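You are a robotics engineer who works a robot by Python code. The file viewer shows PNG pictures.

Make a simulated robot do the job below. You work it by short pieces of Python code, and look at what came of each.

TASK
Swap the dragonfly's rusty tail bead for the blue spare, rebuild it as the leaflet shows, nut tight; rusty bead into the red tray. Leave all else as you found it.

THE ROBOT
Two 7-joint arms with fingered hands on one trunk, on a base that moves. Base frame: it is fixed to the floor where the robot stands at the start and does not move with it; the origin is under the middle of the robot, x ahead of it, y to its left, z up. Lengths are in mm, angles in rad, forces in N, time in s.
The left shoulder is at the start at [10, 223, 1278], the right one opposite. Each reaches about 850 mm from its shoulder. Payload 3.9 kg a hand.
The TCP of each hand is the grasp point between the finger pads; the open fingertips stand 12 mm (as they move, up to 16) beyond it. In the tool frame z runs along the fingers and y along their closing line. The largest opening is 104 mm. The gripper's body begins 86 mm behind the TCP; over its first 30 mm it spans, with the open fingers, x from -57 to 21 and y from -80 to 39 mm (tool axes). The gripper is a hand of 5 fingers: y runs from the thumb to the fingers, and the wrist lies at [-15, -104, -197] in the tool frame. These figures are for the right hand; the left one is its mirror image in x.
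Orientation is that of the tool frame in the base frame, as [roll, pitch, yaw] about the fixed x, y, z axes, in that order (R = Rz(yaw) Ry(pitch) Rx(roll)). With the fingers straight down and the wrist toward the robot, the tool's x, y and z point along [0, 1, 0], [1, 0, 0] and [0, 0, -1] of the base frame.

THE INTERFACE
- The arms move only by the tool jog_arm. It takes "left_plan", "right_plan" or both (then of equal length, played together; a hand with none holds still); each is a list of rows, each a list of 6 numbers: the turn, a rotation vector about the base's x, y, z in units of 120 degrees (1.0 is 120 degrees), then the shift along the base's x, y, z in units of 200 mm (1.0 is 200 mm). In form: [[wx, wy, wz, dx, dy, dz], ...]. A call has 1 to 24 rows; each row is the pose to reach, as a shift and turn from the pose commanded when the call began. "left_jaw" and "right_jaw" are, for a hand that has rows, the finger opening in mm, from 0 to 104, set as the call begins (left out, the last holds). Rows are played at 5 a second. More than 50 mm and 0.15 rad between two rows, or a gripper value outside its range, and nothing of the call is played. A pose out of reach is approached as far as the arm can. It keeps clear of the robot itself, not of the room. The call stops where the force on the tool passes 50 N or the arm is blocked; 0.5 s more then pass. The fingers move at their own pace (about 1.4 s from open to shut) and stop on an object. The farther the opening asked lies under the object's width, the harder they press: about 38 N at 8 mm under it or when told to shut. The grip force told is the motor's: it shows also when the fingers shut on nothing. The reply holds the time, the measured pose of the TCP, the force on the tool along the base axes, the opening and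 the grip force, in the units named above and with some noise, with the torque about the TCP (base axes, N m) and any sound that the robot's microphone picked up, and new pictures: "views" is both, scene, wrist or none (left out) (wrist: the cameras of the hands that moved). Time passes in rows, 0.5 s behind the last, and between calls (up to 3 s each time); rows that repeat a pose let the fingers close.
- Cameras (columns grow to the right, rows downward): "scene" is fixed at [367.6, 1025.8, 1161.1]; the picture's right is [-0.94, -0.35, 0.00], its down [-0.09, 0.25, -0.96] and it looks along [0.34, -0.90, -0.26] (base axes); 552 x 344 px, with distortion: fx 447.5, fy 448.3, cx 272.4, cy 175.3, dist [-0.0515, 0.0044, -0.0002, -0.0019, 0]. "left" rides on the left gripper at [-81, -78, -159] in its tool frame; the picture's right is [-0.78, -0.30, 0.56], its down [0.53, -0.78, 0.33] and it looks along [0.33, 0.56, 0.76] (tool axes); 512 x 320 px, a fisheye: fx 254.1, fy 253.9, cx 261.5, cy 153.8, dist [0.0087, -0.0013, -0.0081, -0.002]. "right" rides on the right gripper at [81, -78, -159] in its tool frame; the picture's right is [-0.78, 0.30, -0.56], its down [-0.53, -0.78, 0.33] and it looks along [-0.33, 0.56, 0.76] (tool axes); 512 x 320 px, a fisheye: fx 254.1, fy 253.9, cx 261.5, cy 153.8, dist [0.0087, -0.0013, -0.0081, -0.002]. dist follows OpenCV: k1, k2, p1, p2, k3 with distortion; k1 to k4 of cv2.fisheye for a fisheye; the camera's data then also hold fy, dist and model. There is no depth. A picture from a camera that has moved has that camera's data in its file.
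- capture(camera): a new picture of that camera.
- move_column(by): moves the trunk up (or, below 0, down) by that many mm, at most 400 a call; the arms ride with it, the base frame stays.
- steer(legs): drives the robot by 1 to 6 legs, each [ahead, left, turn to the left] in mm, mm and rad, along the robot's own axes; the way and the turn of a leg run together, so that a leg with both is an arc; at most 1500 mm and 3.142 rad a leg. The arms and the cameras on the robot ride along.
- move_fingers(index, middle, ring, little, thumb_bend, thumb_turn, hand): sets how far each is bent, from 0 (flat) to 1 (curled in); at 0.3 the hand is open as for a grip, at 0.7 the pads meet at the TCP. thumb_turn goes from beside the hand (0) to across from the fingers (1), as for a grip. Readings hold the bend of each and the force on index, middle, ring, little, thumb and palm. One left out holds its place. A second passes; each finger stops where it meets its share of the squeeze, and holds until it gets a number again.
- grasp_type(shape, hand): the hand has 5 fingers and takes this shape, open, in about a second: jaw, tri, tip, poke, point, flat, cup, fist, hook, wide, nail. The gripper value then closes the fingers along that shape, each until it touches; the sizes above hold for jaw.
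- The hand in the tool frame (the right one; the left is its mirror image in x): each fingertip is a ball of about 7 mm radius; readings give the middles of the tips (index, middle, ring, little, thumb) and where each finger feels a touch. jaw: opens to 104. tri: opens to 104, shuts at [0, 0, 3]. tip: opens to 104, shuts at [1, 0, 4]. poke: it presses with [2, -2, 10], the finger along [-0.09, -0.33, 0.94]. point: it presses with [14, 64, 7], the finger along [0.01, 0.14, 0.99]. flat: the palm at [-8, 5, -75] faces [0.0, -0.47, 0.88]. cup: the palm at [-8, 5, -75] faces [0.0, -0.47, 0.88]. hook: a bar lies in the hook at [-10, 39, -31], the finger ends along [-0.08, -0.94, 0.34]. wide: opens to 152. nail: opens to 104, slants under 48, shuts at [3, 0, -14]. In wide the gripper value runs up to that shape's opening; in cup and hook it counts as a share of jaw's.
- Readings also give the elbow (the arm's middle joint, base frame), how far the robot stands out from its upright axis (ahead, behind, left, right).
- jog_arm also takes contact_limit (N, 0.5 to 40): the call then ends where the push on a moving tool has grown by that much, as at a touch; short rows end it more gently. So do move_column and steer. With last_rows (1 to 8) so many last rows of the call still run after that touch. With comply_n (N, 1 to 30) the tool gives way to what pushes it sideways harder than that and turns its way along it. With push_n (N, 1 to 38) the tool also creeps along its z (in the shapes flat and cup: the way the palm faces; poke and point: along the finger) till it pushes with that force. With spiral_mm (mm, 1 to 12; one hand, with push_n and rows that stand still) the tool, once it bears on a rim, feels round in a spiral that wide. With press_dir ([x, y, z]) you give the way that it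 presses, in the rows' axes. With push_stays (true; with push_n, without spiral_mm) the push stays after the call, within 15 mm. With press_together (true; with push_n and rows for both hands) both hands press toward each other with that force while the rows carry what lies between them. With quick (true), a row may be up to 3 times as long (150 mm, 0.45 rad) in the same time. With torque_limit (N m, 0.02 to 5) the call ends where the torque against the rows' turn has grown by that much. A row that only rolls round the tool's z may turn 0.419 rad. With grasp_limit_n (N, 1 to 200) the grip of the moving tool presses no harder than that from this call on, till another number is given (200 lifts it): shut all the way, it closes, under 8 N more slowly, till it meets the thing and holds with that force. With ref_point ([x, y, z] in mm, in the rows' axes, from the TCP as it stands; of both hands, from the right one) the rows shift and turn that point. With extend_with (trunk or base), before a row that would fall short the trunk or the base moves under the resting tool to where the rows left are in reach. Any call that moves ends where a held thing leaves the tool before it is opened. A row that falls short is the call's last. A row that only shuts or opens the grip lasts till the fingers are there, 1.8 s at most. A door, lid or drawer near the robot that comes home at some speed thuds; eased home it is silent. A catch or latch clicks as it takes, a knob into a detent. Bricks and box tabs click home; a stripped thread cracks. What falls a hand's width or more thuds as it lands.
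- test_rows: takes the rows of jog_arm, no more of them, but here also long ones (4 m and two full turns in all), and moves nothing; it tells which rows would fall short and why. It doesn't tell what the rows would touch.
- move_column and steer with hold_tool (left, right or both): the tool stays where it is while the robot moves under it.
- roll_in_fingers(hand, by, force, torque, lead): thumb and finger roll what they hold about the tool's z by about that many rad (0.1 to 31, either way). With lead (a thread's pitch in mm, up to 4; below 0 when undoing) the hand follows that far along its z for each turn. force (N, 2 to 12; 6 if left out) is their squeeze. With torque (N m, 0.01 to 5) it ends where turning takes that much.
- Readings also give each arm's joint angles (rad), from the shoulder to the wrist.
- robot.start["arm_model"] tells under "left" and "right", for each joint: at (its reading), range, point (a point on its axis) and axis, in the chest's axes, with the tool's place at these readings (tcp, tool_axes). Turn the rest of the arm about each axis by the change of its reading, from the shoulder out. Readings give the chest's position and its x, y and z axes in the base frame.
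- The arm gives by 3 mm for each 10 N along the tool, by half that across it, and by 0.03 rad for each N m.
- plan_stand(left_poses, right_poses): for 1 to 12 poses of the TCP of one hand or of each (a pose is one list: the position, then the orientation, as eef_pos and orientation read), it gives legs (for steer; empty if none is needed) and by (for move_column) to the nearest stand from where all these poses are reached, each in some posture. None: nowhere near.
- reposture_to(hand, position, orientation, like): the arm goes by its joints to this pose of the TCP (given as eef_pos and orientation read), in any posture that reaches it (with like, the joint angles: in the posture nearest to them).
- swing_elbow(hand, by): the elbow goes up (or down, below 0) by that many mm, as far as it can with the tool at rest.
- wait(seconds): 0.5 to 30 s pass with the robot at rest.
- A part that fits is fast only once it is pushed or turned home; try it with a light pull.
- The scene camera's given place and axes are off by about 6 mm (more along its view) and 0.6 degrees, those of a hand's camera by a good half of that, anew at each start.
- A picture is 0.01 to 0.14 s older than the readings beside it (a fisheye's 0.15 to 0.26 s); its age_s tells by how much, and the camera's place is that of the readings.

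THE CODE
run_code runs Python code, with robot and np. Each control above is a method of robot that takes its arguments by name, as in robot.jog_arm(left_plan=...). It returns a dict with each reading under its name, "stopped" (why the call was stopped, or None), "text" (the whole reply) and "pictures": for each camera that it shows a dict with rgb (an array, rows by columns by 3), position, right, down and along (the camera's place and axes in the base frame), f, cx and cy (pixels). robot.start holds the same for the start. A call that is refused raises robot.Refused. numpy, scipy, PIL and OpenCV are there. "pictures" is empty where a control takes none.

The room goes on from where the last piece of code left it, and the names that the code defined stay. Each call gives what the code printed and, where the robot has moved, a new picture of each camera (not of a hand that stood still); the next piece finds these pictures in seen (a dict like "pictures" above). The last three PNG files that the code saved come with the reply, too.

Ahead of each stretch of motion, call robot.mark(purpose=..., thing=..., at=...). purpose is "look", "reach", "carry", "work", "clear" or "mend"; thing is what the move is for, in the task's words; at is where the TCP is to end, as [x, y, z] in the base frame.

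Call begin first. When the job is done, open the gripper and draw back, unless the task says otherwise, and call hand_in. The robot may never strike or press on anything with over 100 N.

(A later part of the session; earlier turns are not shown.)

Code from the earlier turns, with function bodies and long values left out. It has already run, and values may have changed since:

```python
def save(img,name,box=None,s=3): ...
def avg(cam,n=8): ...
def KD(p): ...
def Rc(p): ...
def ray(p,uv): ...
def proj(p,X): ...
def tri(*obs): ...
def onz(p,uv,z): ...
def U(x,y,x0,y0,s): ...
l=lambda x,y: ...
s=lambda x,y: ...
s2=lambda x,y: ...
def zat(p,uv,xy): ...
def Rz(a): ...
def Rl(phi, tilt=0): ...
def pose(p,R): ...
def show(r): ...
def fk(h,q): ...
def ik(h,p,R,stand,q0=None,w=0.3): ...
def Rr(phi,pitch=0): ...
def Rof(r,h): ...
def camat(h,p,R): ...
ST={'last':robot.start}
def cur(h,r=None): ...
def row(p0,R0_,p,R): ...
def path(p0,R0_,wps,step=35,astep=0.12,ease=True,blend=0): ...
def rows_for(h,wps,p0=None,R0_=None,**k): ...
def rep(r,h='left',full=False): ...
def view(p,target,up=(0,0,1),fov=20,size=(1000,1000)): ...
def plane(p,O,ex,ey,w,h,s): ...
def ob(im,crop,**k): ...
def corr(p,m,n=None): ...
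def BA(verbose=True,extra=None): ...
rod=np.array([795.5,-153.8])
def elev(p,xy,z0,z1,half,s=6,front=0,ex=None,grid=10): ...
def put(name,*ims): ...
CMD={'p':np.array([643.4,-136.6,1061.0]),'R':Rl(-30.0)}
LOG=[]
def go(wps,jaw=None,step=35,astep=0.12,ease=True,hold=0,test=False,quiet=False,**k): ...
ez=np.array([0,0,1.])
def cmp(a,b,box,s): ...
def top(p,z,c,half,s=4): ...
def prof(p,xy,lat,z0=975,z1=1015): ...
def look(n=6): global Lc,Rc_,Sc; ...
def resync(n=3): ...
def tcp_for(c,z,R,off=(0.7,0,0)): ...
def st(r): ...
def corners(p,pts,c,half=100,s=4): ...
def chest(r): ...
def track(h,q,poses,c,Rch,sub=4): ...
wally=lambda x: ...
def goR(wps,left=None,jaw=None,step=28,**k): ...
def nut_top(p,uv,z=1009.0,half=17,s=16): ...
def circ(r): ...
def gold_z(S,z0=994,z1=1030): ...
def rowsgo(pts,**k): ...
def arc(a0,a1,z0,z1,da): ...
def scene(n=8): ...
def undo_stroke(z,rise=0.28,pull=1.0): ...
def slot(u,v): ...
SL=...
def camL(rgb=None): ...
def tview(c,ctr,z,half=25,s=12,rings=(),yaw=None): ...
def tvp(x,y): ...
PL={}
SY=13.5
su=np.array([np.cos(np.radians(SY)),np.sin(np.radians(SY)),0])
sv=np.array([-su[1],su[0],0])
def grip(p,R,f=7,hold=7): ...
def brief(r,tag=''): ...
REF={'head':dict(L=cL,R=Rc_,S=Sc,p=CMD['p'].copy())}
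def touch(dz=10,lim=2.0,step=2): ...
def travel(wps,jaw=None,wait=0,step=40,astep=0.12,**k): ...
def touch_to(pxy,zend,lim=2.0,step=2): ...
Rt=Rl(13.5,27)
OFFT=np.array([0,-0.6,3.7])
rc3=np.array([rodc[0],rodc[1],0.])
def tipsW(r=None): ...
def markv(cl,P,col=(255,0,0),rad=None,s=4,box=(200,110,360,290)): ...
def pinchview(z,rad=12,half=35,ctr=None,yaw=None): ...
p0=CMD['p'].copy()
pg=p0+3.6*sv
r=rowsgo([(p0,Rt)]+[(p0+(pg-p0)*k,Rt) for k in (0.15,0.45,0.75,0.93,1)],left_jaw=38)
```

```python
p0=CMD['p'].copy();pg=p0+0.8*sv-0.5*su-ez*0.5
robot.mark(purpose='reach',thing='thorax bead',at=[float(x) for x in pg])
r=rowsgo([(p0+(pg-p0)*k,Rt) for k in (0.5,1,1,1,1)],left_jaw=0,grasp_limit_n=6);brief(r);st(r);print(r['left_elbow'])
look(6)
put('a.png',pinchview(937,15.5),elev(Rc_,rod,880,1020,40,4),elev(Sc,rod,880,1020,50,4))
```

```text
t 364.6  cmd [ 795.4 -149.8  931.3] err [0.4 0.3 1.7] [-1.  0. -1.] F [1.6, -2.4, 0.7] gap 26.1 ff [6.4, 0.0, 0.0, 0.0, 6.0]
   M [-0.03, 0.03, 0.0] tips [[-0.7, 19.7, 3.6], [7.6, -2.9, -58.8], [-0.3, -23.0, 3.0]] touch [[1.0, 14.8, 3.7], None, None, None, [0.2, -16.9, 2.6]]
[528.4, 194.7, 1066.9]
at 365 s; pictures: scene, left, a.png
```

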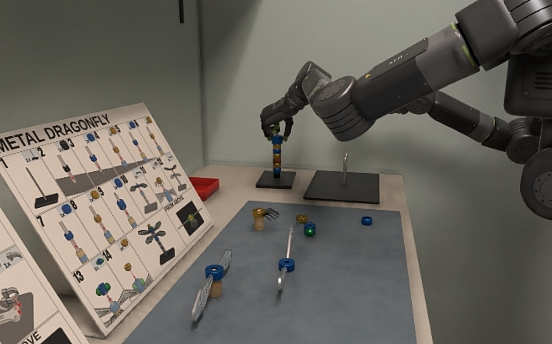

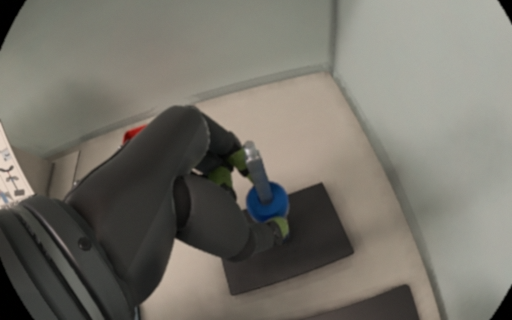

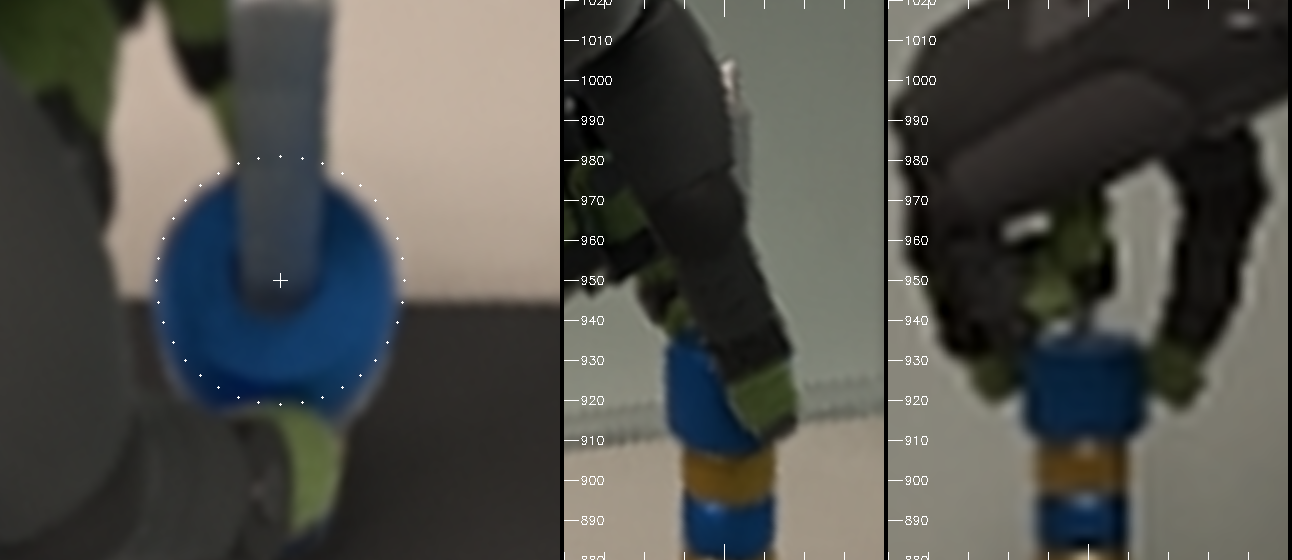

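```python
p0=CMD['p'].copy()
ONROD={'thorax':dict(p=p0.copy(),R=Rt)}
def test(wps,step=60):
    pts=path(CMD['p'],CMD['R'],wps,step=step,ease=False,astep=0.3)
    return robot.test_rows(left_plan=[row(CMD['p'],CMD['R'],p,R) for p,R in pts])['text']
for nm in ('thorax','g3','b2','g2'):
    for ph in (13.5,-5,-20):
        R_=Rl(ph,27);q=tcp_for(SL[nm],817,R_,OFFT)
        print(nm,ph,test([(p0+[0,0,105],Rt),(q+[0,0,60],R_),(q,R_)])[:150])
robot.mark(purpose='carry',thing='thorax bead',at=[float(p0[0]),float(p0[1]),1036.])
r=travel([(p0+[0,0,104.5],Rt,12)],contact_limit=5);st(r)
look(6)
put('a.png',pinchview(1041.5,15.5),elev(Rc_,rod,960,1080,40,4),elev(Sc,rod,960,1080,50,4))
```

```text
thorax 13.5 every row is in reach
left fingertips at the last pose, as now bent (base frame): [[580.0, 61.0, 818.0], [549.0, 89.0, 869.0], [542.0, 107.0, 868.0], 
thorax -5 every row is in reach
left fingertips at the last pose, as now bent (base frame): [[580.0, 54.0, 818.0], [560.0, 91.0, 869.0], [559.0, 110.0, 868.0], 
thorax -20 every row is in reach
left fingertips at the last pose, as now bent (base frame): [[579.0, 49.0, 818.0], [569.0, 90.0, 869.0], [573.0, 108.0, 868.0], 
g3 13.5 every row is in reach
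left fingertips at the last pose, as now bent (base frame): [[644.0, 70.0, 818.0], [613.0, 99.0, 869.0], [606.0, 116.0, 868.0], 
g3 -5 every row is in reach
left fingertips at the last pose, as now bent (base frame): [[645.0, 64.0, 818.0], [625.0, 101.0, 869.0], [623.0, 119.0, 868.0],
g3 -20 every row is in reach
left fingertips at the last pose, as now bent (base frame): [[643.0, 59.0, 818.0], [634.0, 100.0, 869.0], [637.0, 118.0, 868.0],
b2 13.5 every row is in reach
left fingertips at the last pose, as now bent (base frame): [[708.0, 80.0, 818.0], [678.0, 109.0, 869.0], [670.0, 126.0, 868.0],
b2 -5 every row is in reach
left fingertips at the last pose, as now bent (base frame): [[709.0, 74.0, 818.0], [689.0, 111.0, 869.0], [688.0, 129.0, 868.0],
b2 -20 every row is in reach
left fingertips at the last pose, as now bent (base frame): [[708.0, 69.0, 818.0], [698.0, 109.0, 869.0], [701.0, 128.0, 868.0],
g2 13.5 every row is in reach
left fingertips at the last pose, as now bent (base frame): [[773.0, 90.0, 818.0], [742.0, 119.0, 869.0], [735.0, 136.0, 868.0],
g2 -5 every row is in reach
left fingertips at the last pose, as now bent (base frame): [[773.0, 84.0, 818.0], [753.0, 121.0, 869.0], [752.0, 139.0, 868.0],
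g2 -20 every row is in reach
left fingertips at the last pose, as now bent (base frame): [[772.0, 78.0, 818.0], [762.0, 119.0, 869.0], [766.0, 138.0, 868.0],
go t 369.1  cmd [ 795.4 -149.8 1035.8] err [-0.3  0.1  0.7] [-1.  0.  1.] F [-0.2, -0.4, -0.8] gap 26.1 ff [5.8, 0.0, 0.1, 0.1, 6.2]
    elbow [547.7, 184.9, 1106.6] [1.138, 0.375, -0.848, 1.316, 0.408, -1.419, 1.525]
   M [0.01, -0.03, 0.02] tips [[-0.7, 19.7, 3.6], [8.1, -1.7, -59.0], [1.1, -21.7, 2.9]] touch [[2.6, 15.8, 3.1], None, None, None, [1.0, -16.7, 3.8]]
at 369 s; pictures: scene, left, a.png
```

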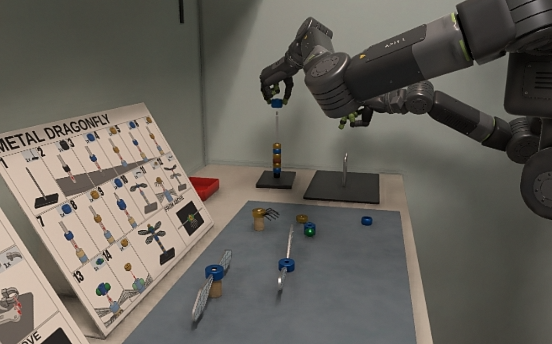

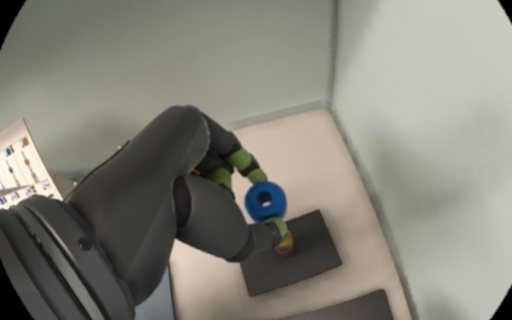

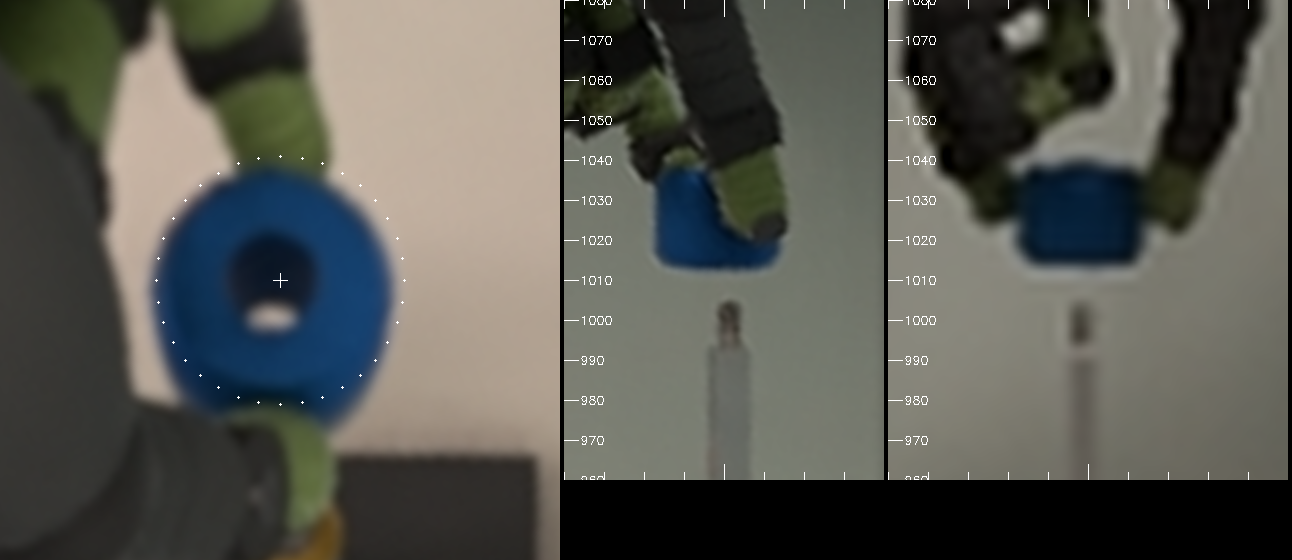

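```python
REF['thorax']=(ST['Lraw'],ST['Rraw'],Sc['rgb'].copy(),CMD['p'].copy())
def carry_to_slot(nm,zset,R=None):
    R=Rt if R is None else R
    p0=CMD['p'].copy();q=tcp_for(SL[nm],0,R,OFFT);q[2]=zset
    d=q-p0;d[2]=0;d/=np.linalg.norm(d)
    robot.mark(purpose='carry',thing=NAME[nm],at=[float(x) for x in q])
    r=travel([(p0+35*d,R,25),(q-30*d+[0,0,85],R,42),(q+[0,0,28],R,30),(q+[0,0,6],R,12)])
    r=touch_to(q,zset-4,lim=1.8,step=1.7);st(r)
    return r
NAME={'thorax':'thorax bead','g3':'top gold tail bead','b2':'upper blue tail bead','g2':'middle gold tail bead','rusty':'rusty tail bead','spare':'blue spare bead'}
r=carry_to_slot('thorax',825.1)
look(4)
put('a.png',pinchview(831,15.5),elev(Sc,SL['thorax'][:2],790,870,40,6))
```

```text
go t 372.0  cmd [560.8  57.3 831.1] err [-0.3  0.1  1.5] [-0. -2. -3.] F [-1.1, -0.6, -0.8] gap 26.2 ff [5.2, 0.0, 0.1, 0.0, 5.7]
    elbow [428.5, 433.8, 1038.0] [0.26, 0.972, -0.977, 2.241, -0.059, -1.326, 2.124]
touch t 373.7 stopped in row 6 (left hand): the force on the tool changed by as much as was asked; the commanded pose now lies on the row's line, as far along as the tool got cmd [560.8  57.3 825.4] err [0. 0. 0.] [0. 0. 0.] F [0.9, -0.1, 0.9] gap 26.9 ff [5.7, 0.1, 0.1, 0.0, 6.1]
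    meas [560.2, 58.5, 826.5]
   M [0.0, 0.0, 0.01] tips [[-0.7, 19.7, 3.6], [8.1, -1.7, -59.0], [-0.6, -22.1, 2.9]] touch [[2.1, 14.8, 3.4], None, None, None, [0.5, -16.9, 3.3]]
at 374 s; pictures: scene, left, a.png
```

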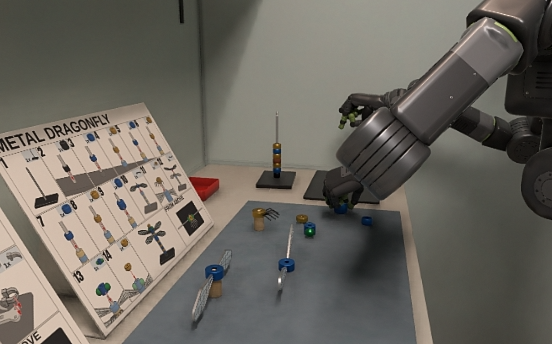

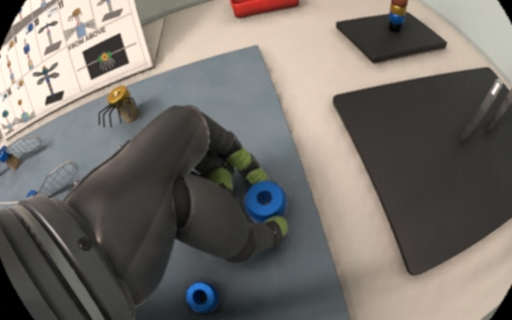

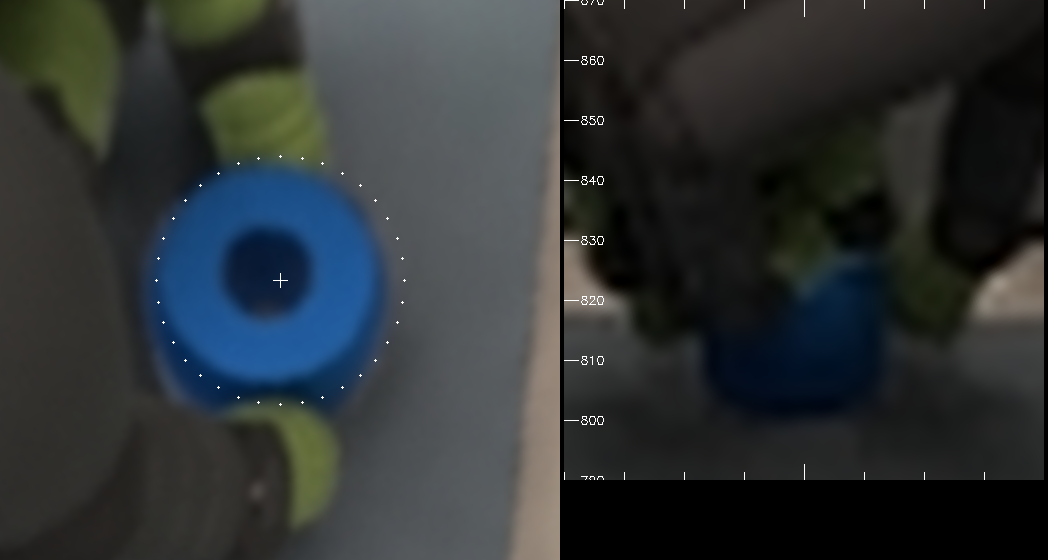

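```python
def release(nm,jaw=46):
    T=tipsW();PL[nm]=dict(p=CMD['p'].copy(),R=CMD['R'].copy(),c=(T[0]+T[1])/2)
    p0=CMD['p'].copy()
    robot.mark(purpose='clear',thing=NAME[nm],at=[float(p0[0]),float(p0[1]),float(p0[2]+35)])
    r=rowsgo([(CMD['p'],CMD['R'])],left_jaw=jaw);brief(r,'open')
def to_rod_bead(nm,zball,dv=-2.5):
    p0=CMD['p'].copy();R0=CMD['R'].copy()
    tgt=tcp_for(rc3+dv*sv,zball,Rt,OFFT)
    robot.mark(purpose='reach',thing=NAME[nm],at=[float(x) for x in tgt])
    a=tgt+70*sv-12*su+[0,0,8]
    mid=p0+0.3*(a-p0);mid[2]=max(p0[2]+58,mid[2])
    r=travel([(p0+[0,0,26],R0,16),(mid,Rt,36),(a,Rt,40),(tgt+25*sv,Rt,22),(tgt+5*sv,Rt,10),(tgt,Rt,3.5)],jaw=46)
    look(6)
    put('a.png',pinchview(zball+4.5,12),elev(Rc_,rod,zball-50,zball+70,40,4),elev(Sc,rod,zball-50,zball+70,50,4))
release('thorax')
to_rod_bead('g3',908.5)
```

```text
open t 376.0  cmd [560.8  57.3 825.4] err [-0.9  1.1  1.2] [-1. -1. -2.] F [0.7, -0.4, 0.5] gap 45.1 ff [0.0, 0.1, 0.0, 0.0, 0.0]
go t 380.3  cmd [ 796.3 -152.8  911.8] err [-1.2  0.6 -0.6] [ 0.  1. -1.] F [0.8, 1.2, 0.1] gap 45.1 ff [0.0, 0.0, 0.1, 0.0, 0.0]
    elbow [523.6, 188.3, 1059.7] [0.969, 0.346, -0.913, 1.185, 0.29, -1.168, 1.609]
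at 380 s; pictures: scene, left, a.png
```

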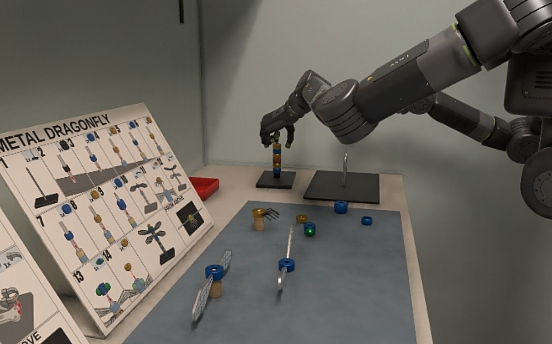

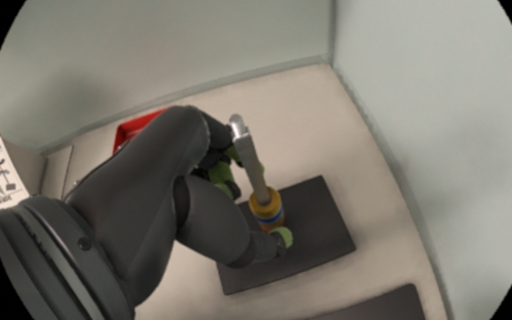

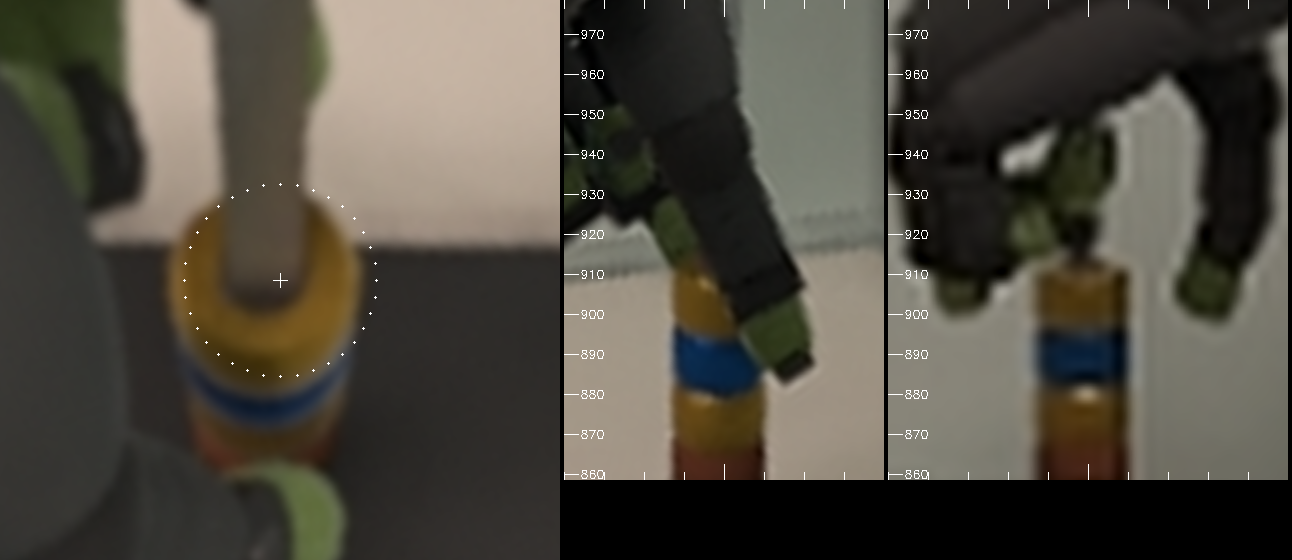

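```python
def trimgrip(du,dv,dz=0,f=6,R=None,ztop=None,yaw=None):
    R=CMD['R'] if R is None else R
    a=np.radians(SY if yaw is None else yaw);u_=np.array([np.cos(a),np.sin(a),0]);v_=np.array([-u_[1],u_[0],0])
    p0=CMD['p'].copy();pg=p0+du*u_+dv*v_+dz*ez
    r=rowsgo([(p0+(pg-p0)*k,R) for k in (0.3,0.7,1,1,1,1)],left_jaw=0,grasp_limit_n=f);brief(r,'grip');st(r);print(r['left_elbow'])
    look(6)
    return r
r=trimgrip(1.5,1.9)
z=908.5
put('a.png',pinchview(z+4.5,12),elev(Rc_,rod,z-50,z+70,40,4),elev(Sc,rod,z-50,z+70,50,4))
```

```text
grip t 382.7  cmd [ 797.4 -150.6  911.8] err [-1.6 -0.4 -0.3] [-1. -1. -1.] F [0.4, -3.1, 0.3] gap 15.6 ff [6.9, 0.0, 0.0, 0.1, 6.0]
   M [0.0, 0.0, 0.0] tips [[-1.0, 13.4, 3.5], [8.6, -2.8, -58.0], [-0.2, -19.8, 3.3]] touch [[0.8, 9.1, 3.3], None, None, None, [0.7, -14.1, 1.5]]
[523.6, 188.9, 1060.5]
at 383 s; pictures: scene, left, a.png
```

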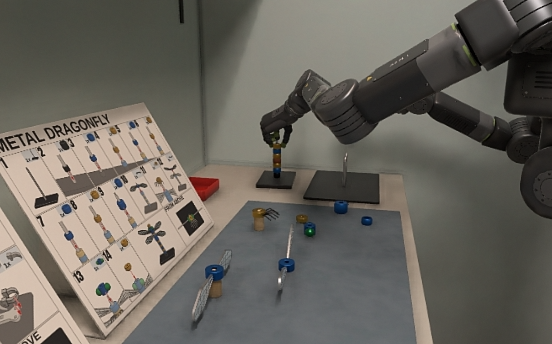

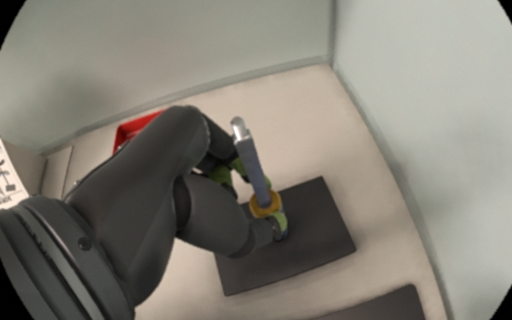

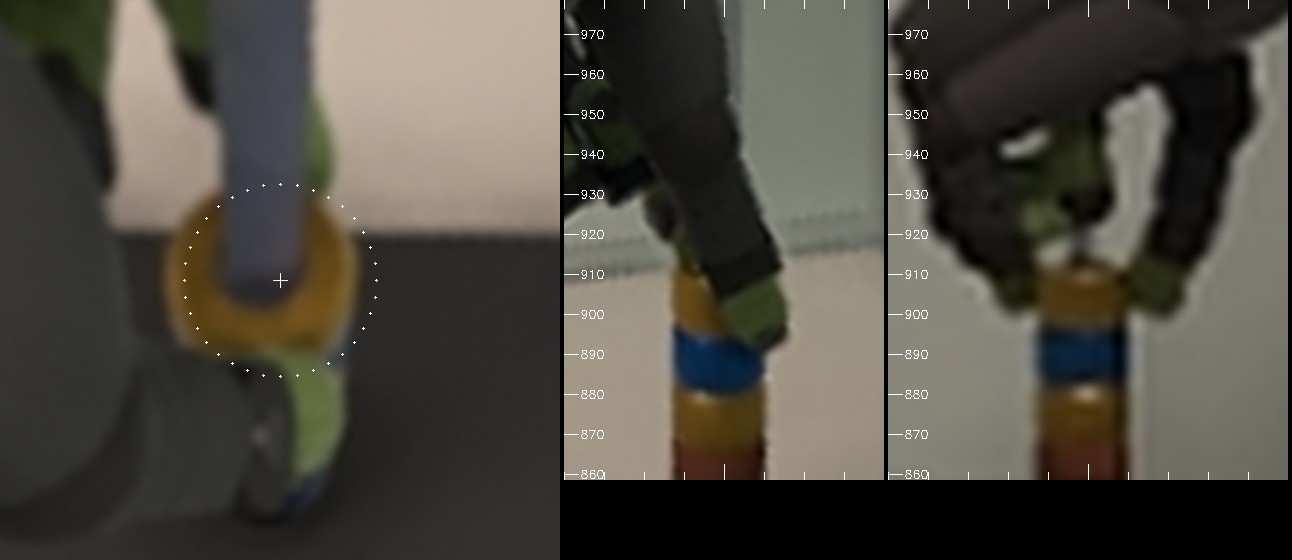

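```python
def lift_and_park(nm,zbot,dv=0.0,f=3.5):
    p0=CMD['p'].copy();R=CMD['R'].copy();ONROD[nm]=dict(p=p0.copy(),R=R)
    h=p0[2]-zbot;zset=806.8+h
    q=tcp_for(SL[nm],0,R,OFFT);q[2]=zset
    top=p0+dv*sv;top[2]=1008.2+h+9
    d=q-top;d[2]=0;d/=np.linalg.norm(d)
    robot.mark(purpose='carry',thing=NAME[nm],at=[float(x) for x in q])
    r=travel([(top,R,19),(top+30*d+[0,0,2],R,28),(q-30*d+[0,0,85],R,44),(q+[0,0,28],R,32),(q+[0,0,5],R,13)],grasp_limit_n=f);st(r)
    assert r['left_finger forces'][0]>1.5 and not r['stopped']
    r=touch_to(q,zset-4,lim=1.6,step=1.8);st(r)
    look(4)
    put('a.png',pinchview(820.8,12),elev(Sc,SL[nm][:2],790,870,40,6),elev(Rc_,rod,800,1020,40,2.5))
    return r
r=lift_and_park('g3',899)
```

```text
go t 387.4  cmd [625.1  67.1 824.6] err [-1.2  1.4 -0.5] [-1. -1. -0.] F [0.6, 0.2, -0.5] gap 17.0 ff [3.4, 0.0, 0.0, 0.1, 3.3]
    elbow [436.9, 434.5, 1043.2] [0.29, 0.99, -0.873, 2.077, 0.066, -1.159, 2.023]
   M [-0.04, -0.01, 0.03] tips [[-1.5, 12.6, 4.1], [8.4, -3.4, -54.0], [-1.1, -19.3, 2.7]] touch [[1.0, 9.5, 3.4], None, None, None, [1.3, -11.9, 2.5]]
touch t 388.9 stopped in row 5 (left hand): the force on the tool changed by as much as was asked; the commanded pose now lies on the row's line, as far along as the tool got cmd [625.1  67.1 820.3] err [0. 0. 0.] [0. 0. 0.] F [0.0, 0.1, 1.0] gap 17.0 ff [3.4, 0.0, 0.1, 0.0, 3.5]
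    meas [624.1, 68.7, 819.9]
   M [0.0, 0.03, 0.0] tips [[-1.5, 12.6, 4.1], [8.4, -3.4, -54.0], [-1.1, -19.3, 2.7]] touch [[0.6, 8.9, 2.8], None, None, None, [0.9, -12.5, 2.4]]
at 389 s; pictures: scene, left, a.png
```

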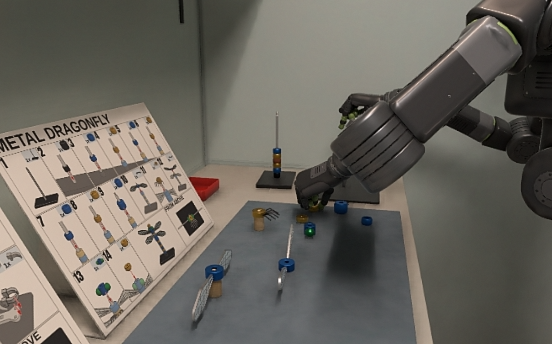

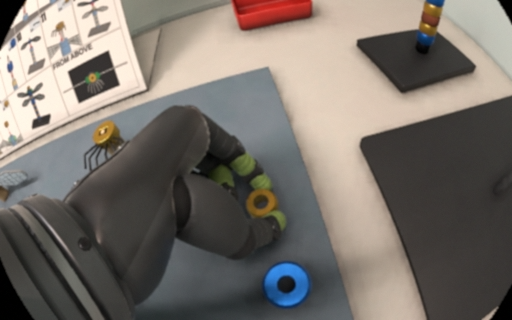

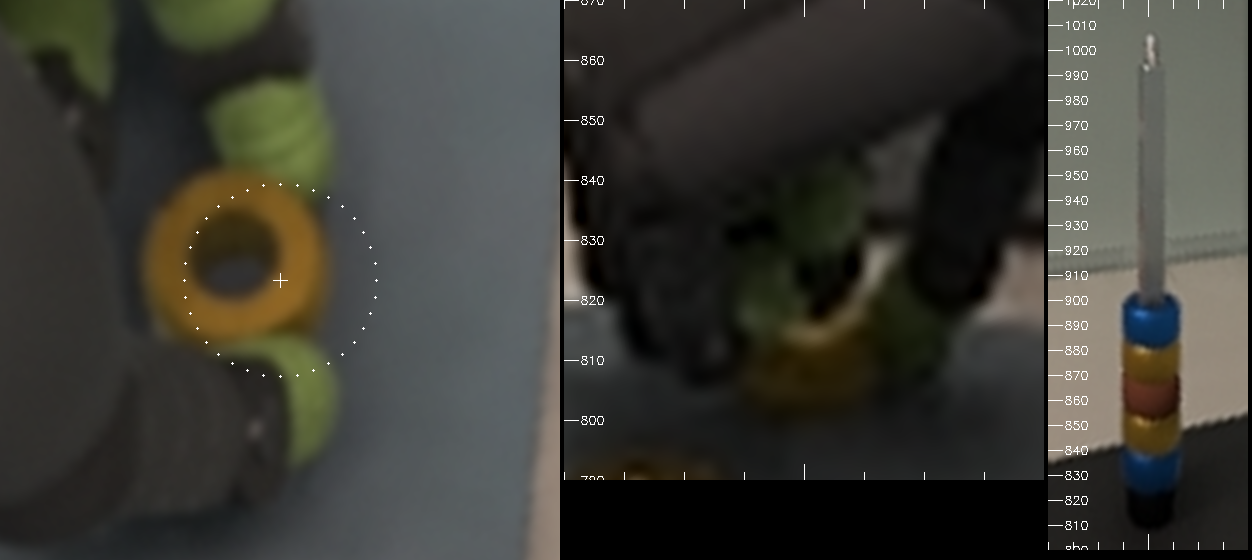

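```python
release('g3')
PL['g3']['c']=PL['g3']['c']+5.5*sv+2*su
to_rod_bead('b2',894.3,dv=-0.8)
```

```text
open t 390.7  cmd [625.1  67.1 820.3] err [-1.2  1.   0.5] [-2.  0. -3.] F [-0.9, 0.3, 1.5] gap 47.6 ff [0.1, 0.0, 0.0, 0.1, 1.5]
go t 394.3  cmd [ 795.9 -151.1  897.6] err [-1.1 -1.4 -0.1] [ 1. -0. -0.] F [0.2, 0.4, 0.0] gap 45.8 ff [0.0, 0.1, 0.0, 0.1, 0.0]
    elbow [518.4, 186.7, 1052.9] [0.939, 0.332, -0.892, 1.161, 0.26, -1.138, 1.602]
at 394 s; pictures: scene, left, a.png
```

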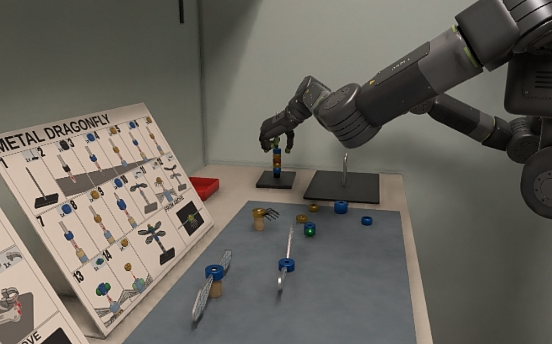

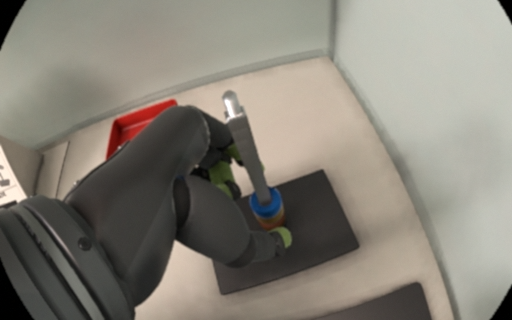

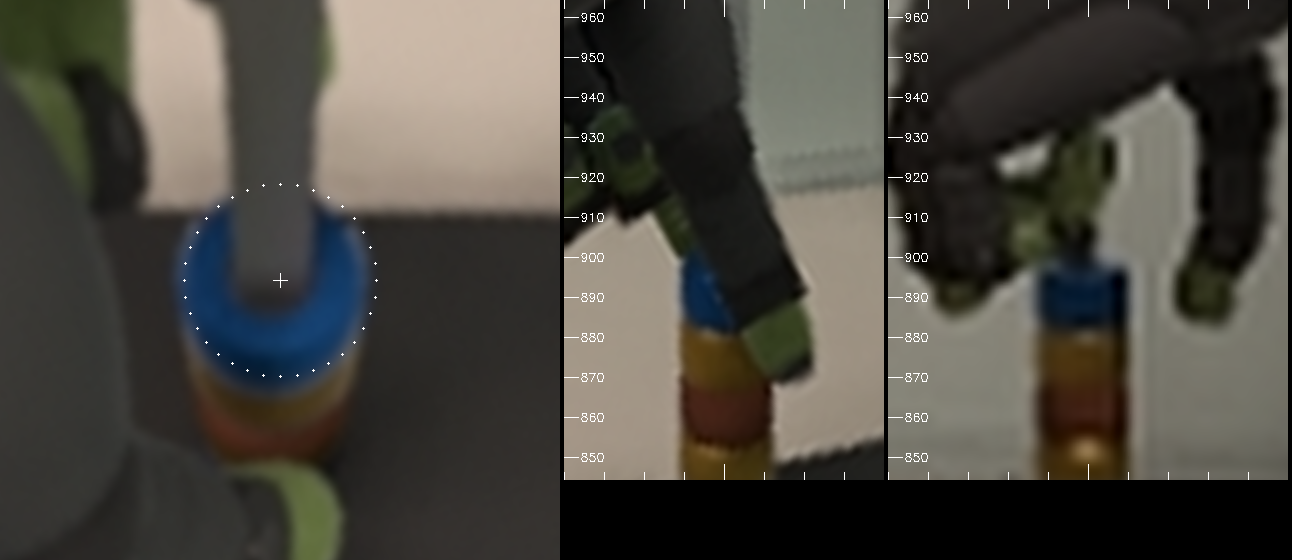

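```python
r=trimgrip(0,1.6,f=3.5)
z=894.3
put('a.png',pinchview(z+4.5,12),elev(Rc_,rod,z-50,z+70,40,4),elev(Sc,rod,z-50,z+70,50,4))
```

```text
grip t 396.7  cmd [ 795.6 -149.6  897.6] err [-0.8 -0.8 -1.8] [-0.  2. -2.] F [1.8, -3.1, 0.3] gap 15.2 ff [5.6, 0.0, 0.1, 0.0, 4.2]
   M [0.01, -0.02, 0.01] tips [[-0.7, 16.2, 5.4], [9.1, -2.9, -53.6], [-1.1, -18.7, 3.9]] touch [[0.0, 10.9, 3.9], None, None, None, [-1.2, -13.1, 4.6]]
[520.5, 191.0, 1052.4]
at 397 s; pictures: scene, left, a.png
```

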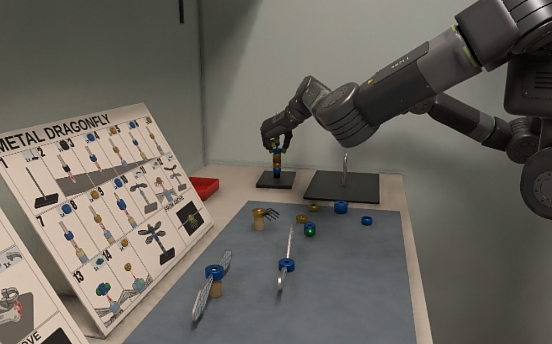

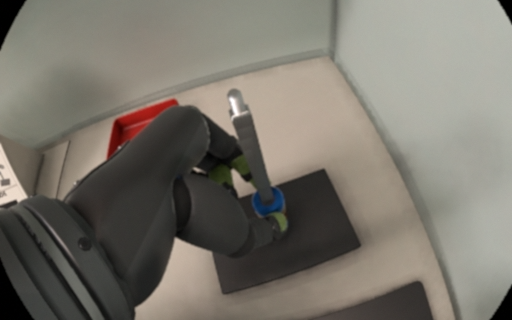

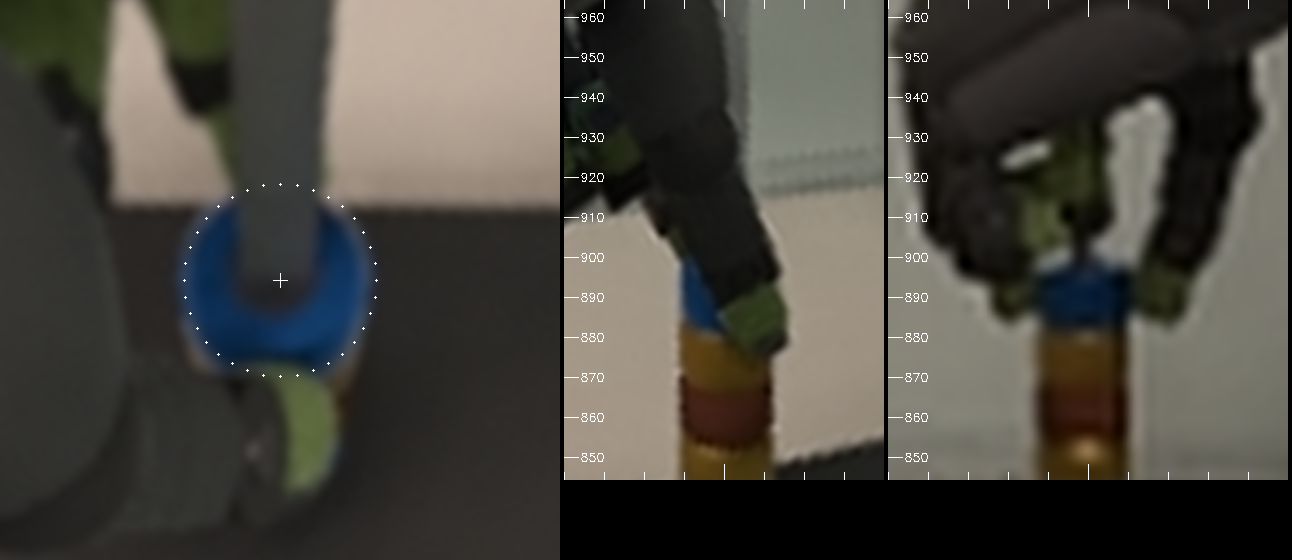

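```python
r=lift_and_park('b2',884.3,dv=-1.5)
```

```text
go t 401.6  cmd [689.3  77.  825.1] err [-1.6  1.3  0. ] [-0.  2.  0.] F [0.6, -0.1, -0.7] gap 14.9 ff [4.3, 0.0, 0.0, 0.1, 4.5]
    elbow [447.2, 426.7, 1047.5] [0.34, 0.976, -0.784, 1.899, 0.199, -1.028, 1.873]
   M [0.0, -0.02, 0.0] tips [[0.2, 14.8, 5.0], [9.1, -2.9, -53.6], [0.1, -19.4, 3.3]] touch [[0.9, 11.4, 4.2], None, None, None, [-0.1, -12.6, 3.0]]
touch t 403.0 stopped in row 4 (left hand): the force on the tool changed by as much as was asked; the commanded pose now lies on the row's line, as far along as the tool got cmd [689.3  77.  821. ] err [0. 0. 0.] [0. 0. 0.] F [0.5, 0.1, 0.1] gap 14.9 ff [4.3, 0.0, 0.0, 0.1, 5.3]
    meas [688.3, 77.4, 820.1]
   M [0.01, 0.06, 0.0] tips [[0.2, 14.8, 5.0], [9.1, -2.9, -53.6], [0.1, -19.4, 3.3]] touch [[0.6, 9.9, 3.6], None, None, None, [0.3, -13.4, 5.2]]
at 403 s; pictures: scene, left, a.png
```

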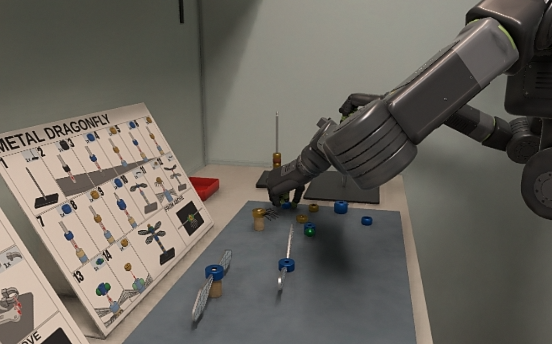

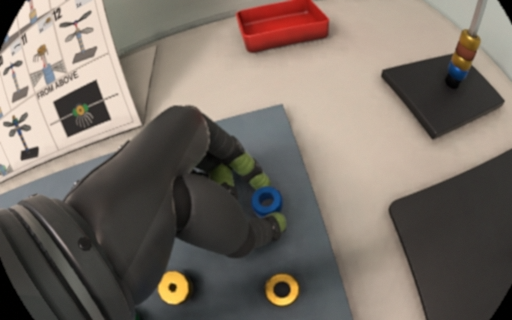

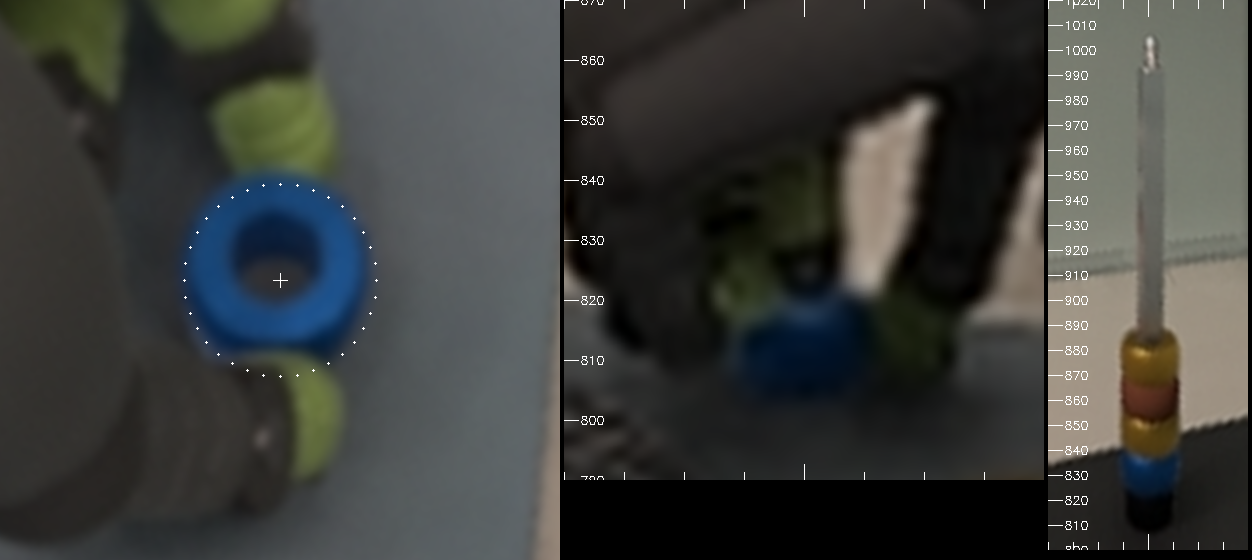

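```python
def release(nm,jaw=40,up=1.0):
    T=tipsW();PL[nm]=dict(p=CMD['p'].copy(),R=CMD['R'].copy(),c=(T[0]+T[1])/2)
    p0=CMD['p'].copy()
    robot.mark(purpose='clear',thing=NAME[nm],at=[float(p0[0]),float(p0[1]),float(p0[2]+35)])
    r=rowsgo([(CMD['p']+ez*up,CMD['R'])],left_jaw=jaw);brief(r,'open')
release('b2')
to_rod_bead('g2',881.3,dv=-0.2)
```

```text
open t 403.6  cmd [689.3  77.  822. ] err [-1.6 -0.3  0.8] [ 1.  1. -2.] F [0.0, -1.1, -0.9] gap 17.8 ff [0.2, 0.1, 0.0, 0.0, 0.1]
go t 407.6  cmd [ 795.8 -150.5  884.6] err [-0.6 -0.1 -1. ] [ 1.  1. -4.] F [0.3, 0.6, 0.3] gap 45.9 ff [0.0, 0.0, 0.0, 0.1, 0.0]
    elbow [517.3, 188.6, 1045.5] [0.92, 0.325, -0.881, 1.145, 0.241, -1.114, 1.6]
at 408 s; pictures: scene, left, a.png
```

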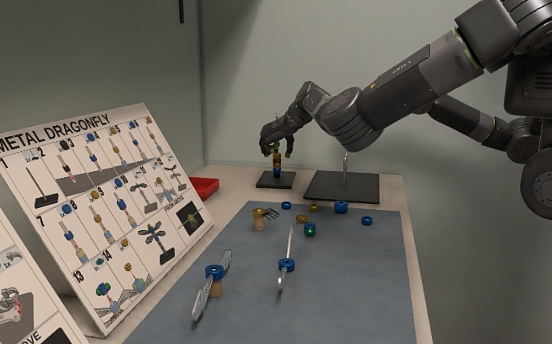

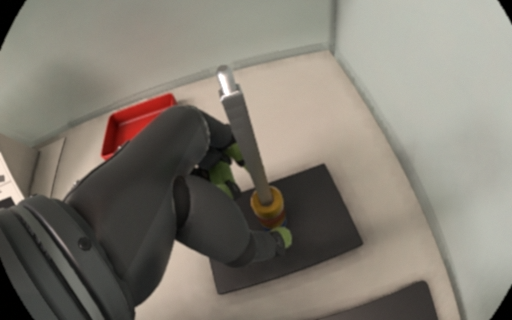

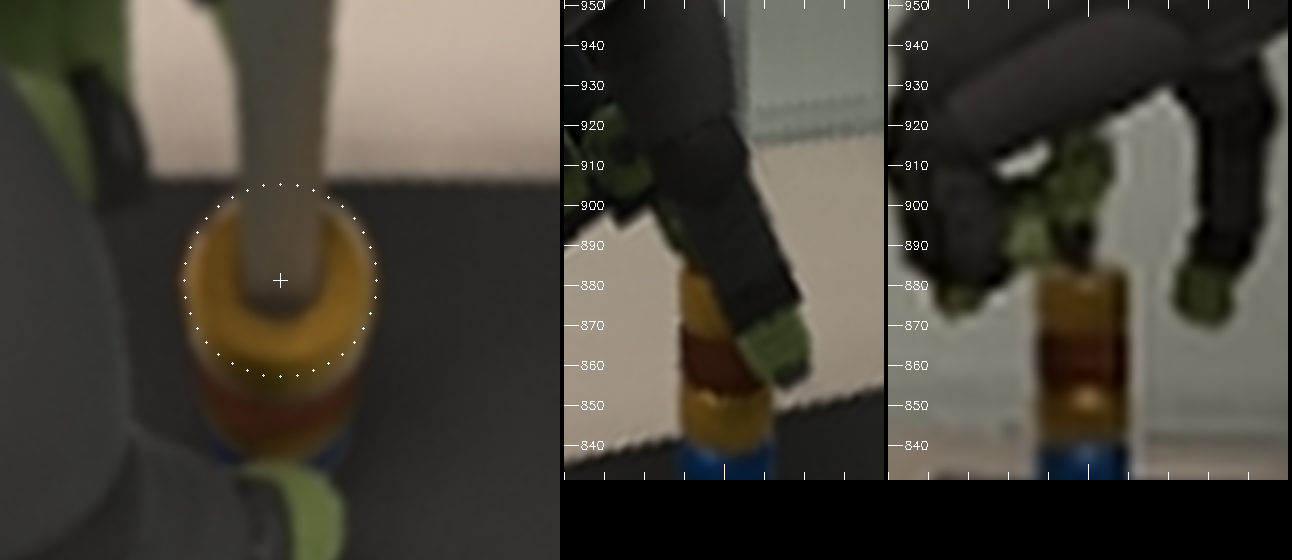

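```python
r=trimgrip(0,0,f=3.5)
z=881.3
put('a.png',pinchview(885,12),elev(Rc_,rod,z-50,z+70,40,4),elev(Sc,rod,z-50,z+70,50,4))
```

```text
grip t 410.0  cmd [ 795.8 -150.5  884.6] err [-1.   0.4 -0.9] [ 1.  1. -4.] F [0.6, -0.2, 0.7] gap 18.4 ff [3.6, 0.0, 0.0, 0.0, 3.4]
   M [0.03, 0.0, 0.0] tips [[0.0, 17.0, 3.7], [8.7, -3.5, -54.7], [0.0, -18.2, 2.3]] touch [[-0.2, 11.8, 3.8], None, None, None, [0.3, -12.0, 2.9]]
[514.9, 187.6, 1047.4]
at 410 s; pictures: scene, left, a.png
```

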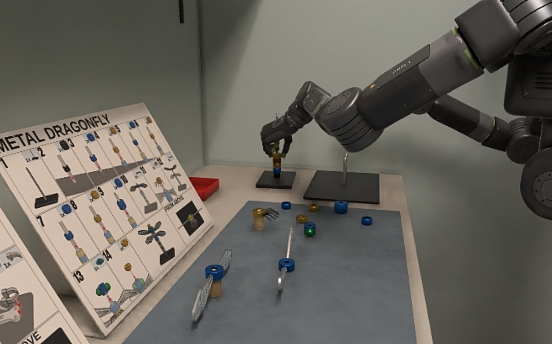

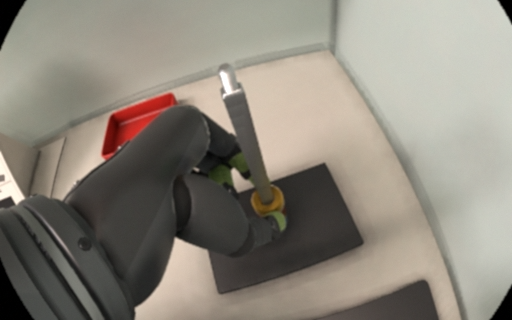

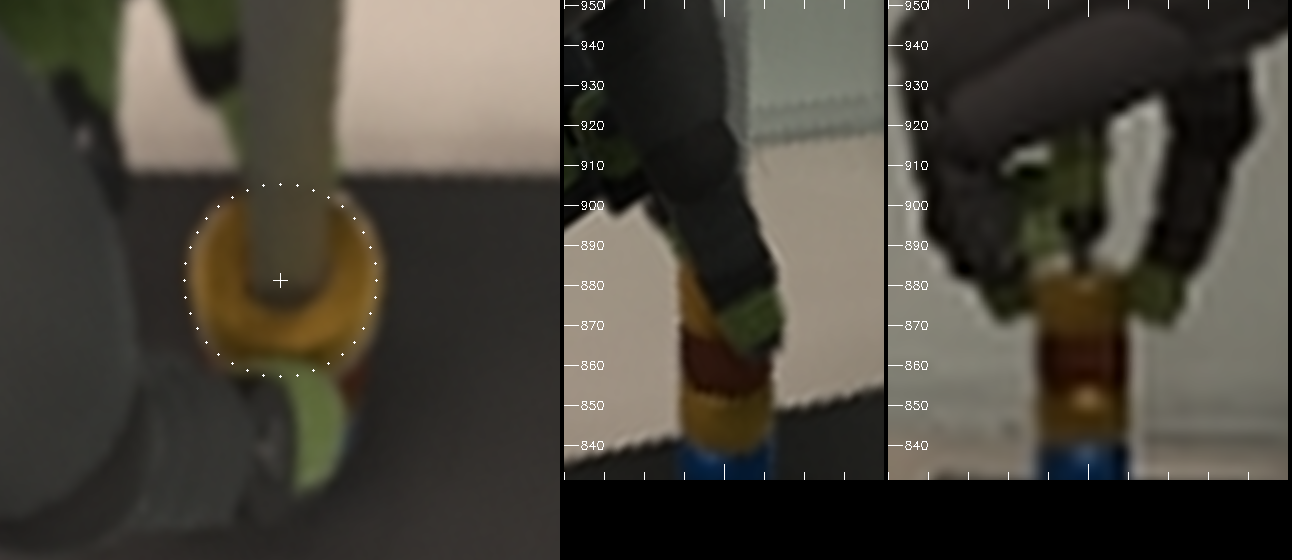

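```python
r=lift_and_park('g2',871,dv=-1.5)
```

```text
go t 414.9  cmd [753.6  86.8 825.4] err [-1.1  1.3 -0.6] [ 1.  1. -4.] F [-0.3, 0.3, 0.6] gap 18.4 ff [3.2, 0.0, 0.0, 0.0, 3.2]
    elbow [456.0, 407.9, 1043.8] [0.414, 0.923, -0.71, 1.682, 0.333, -0.918, 1.67]
   M [-0.04, 0.0, 0.02] tips [[0.0, 17.0, 3.7], [8.7, -3.5, -54.7], [0.0, -18.2, 2.3]] touch [[0.0, 12.4, 3.8], None, None, None, [-1.3, -11.2, 2.7]]
touch t 416.3 stopped in row 5 (left hand): the force on the tool changed by as much as was asked; the commanded pose now lies on the row's line, as far along as the tool got cmd [753.6  86.8 821.8] err [0. 0. 0.] [0. 0. 0.] F [-0.3, -0.2, 0.9] gap 18.6 ff [3.3, 0.0, 0.0, 0.0, 4.4]
    meas [752.7, 88.3, 821.1]
   M [0.0, -0.01, -0.01] tips [[0.0, 17.0, 3.7], [8.7, -3.5, -54.7], [-0.8, -18.0, 3.0]] touch [[-0.1, 12.2, 3.3], None, None, None, [0.2, -13.4, 4.8]]
at 416 s; pictures: scene, left, a.png
```

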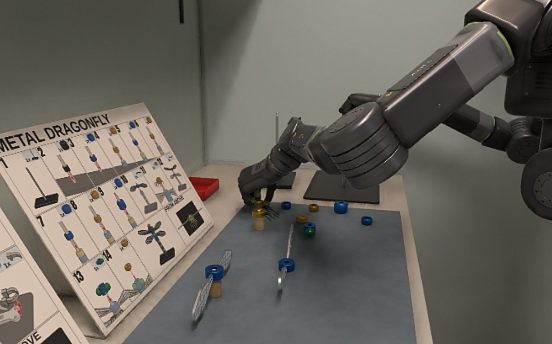

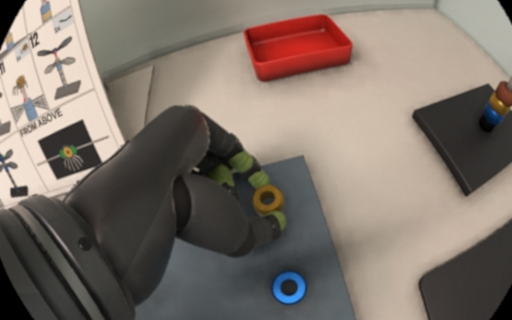

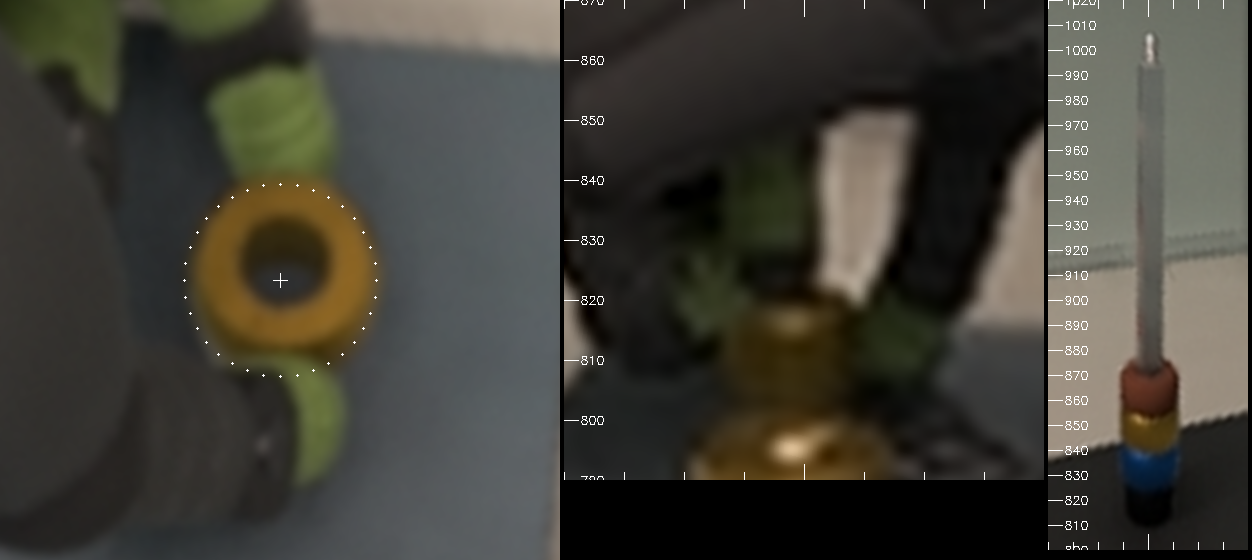

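```python
release('g2',jaw=34,up=0)
to_rod_bead('rusty',867.3,dv=-0.4)
```

```text
open t 417.9  cmd [753.6  86.8 821.8] err [-1.8 -0.3 -1.3] [-2. -1. -0.] F [-0.5, -0.1, 0.8] gap 35.1 ff [0.0, 0.0, 0.1, 0.1, 0.9]
go t 421.5  cmd [ 795.8 -150.7  870.6] err [-0.8  0.6 -1.8] [ 2.  1. -2.] F [0.2, -0.1, -0.5] gap 44.4 ff [0.0, 0.1, 0.0, 0.0, 0.1]
    elbow [507.9, 180.6, 1037.8] [0.887, 0.304, -0.848, 1.122, 0.202, -1.087, 1.588]
at 422 s; pictures: scene, left, a.png
```

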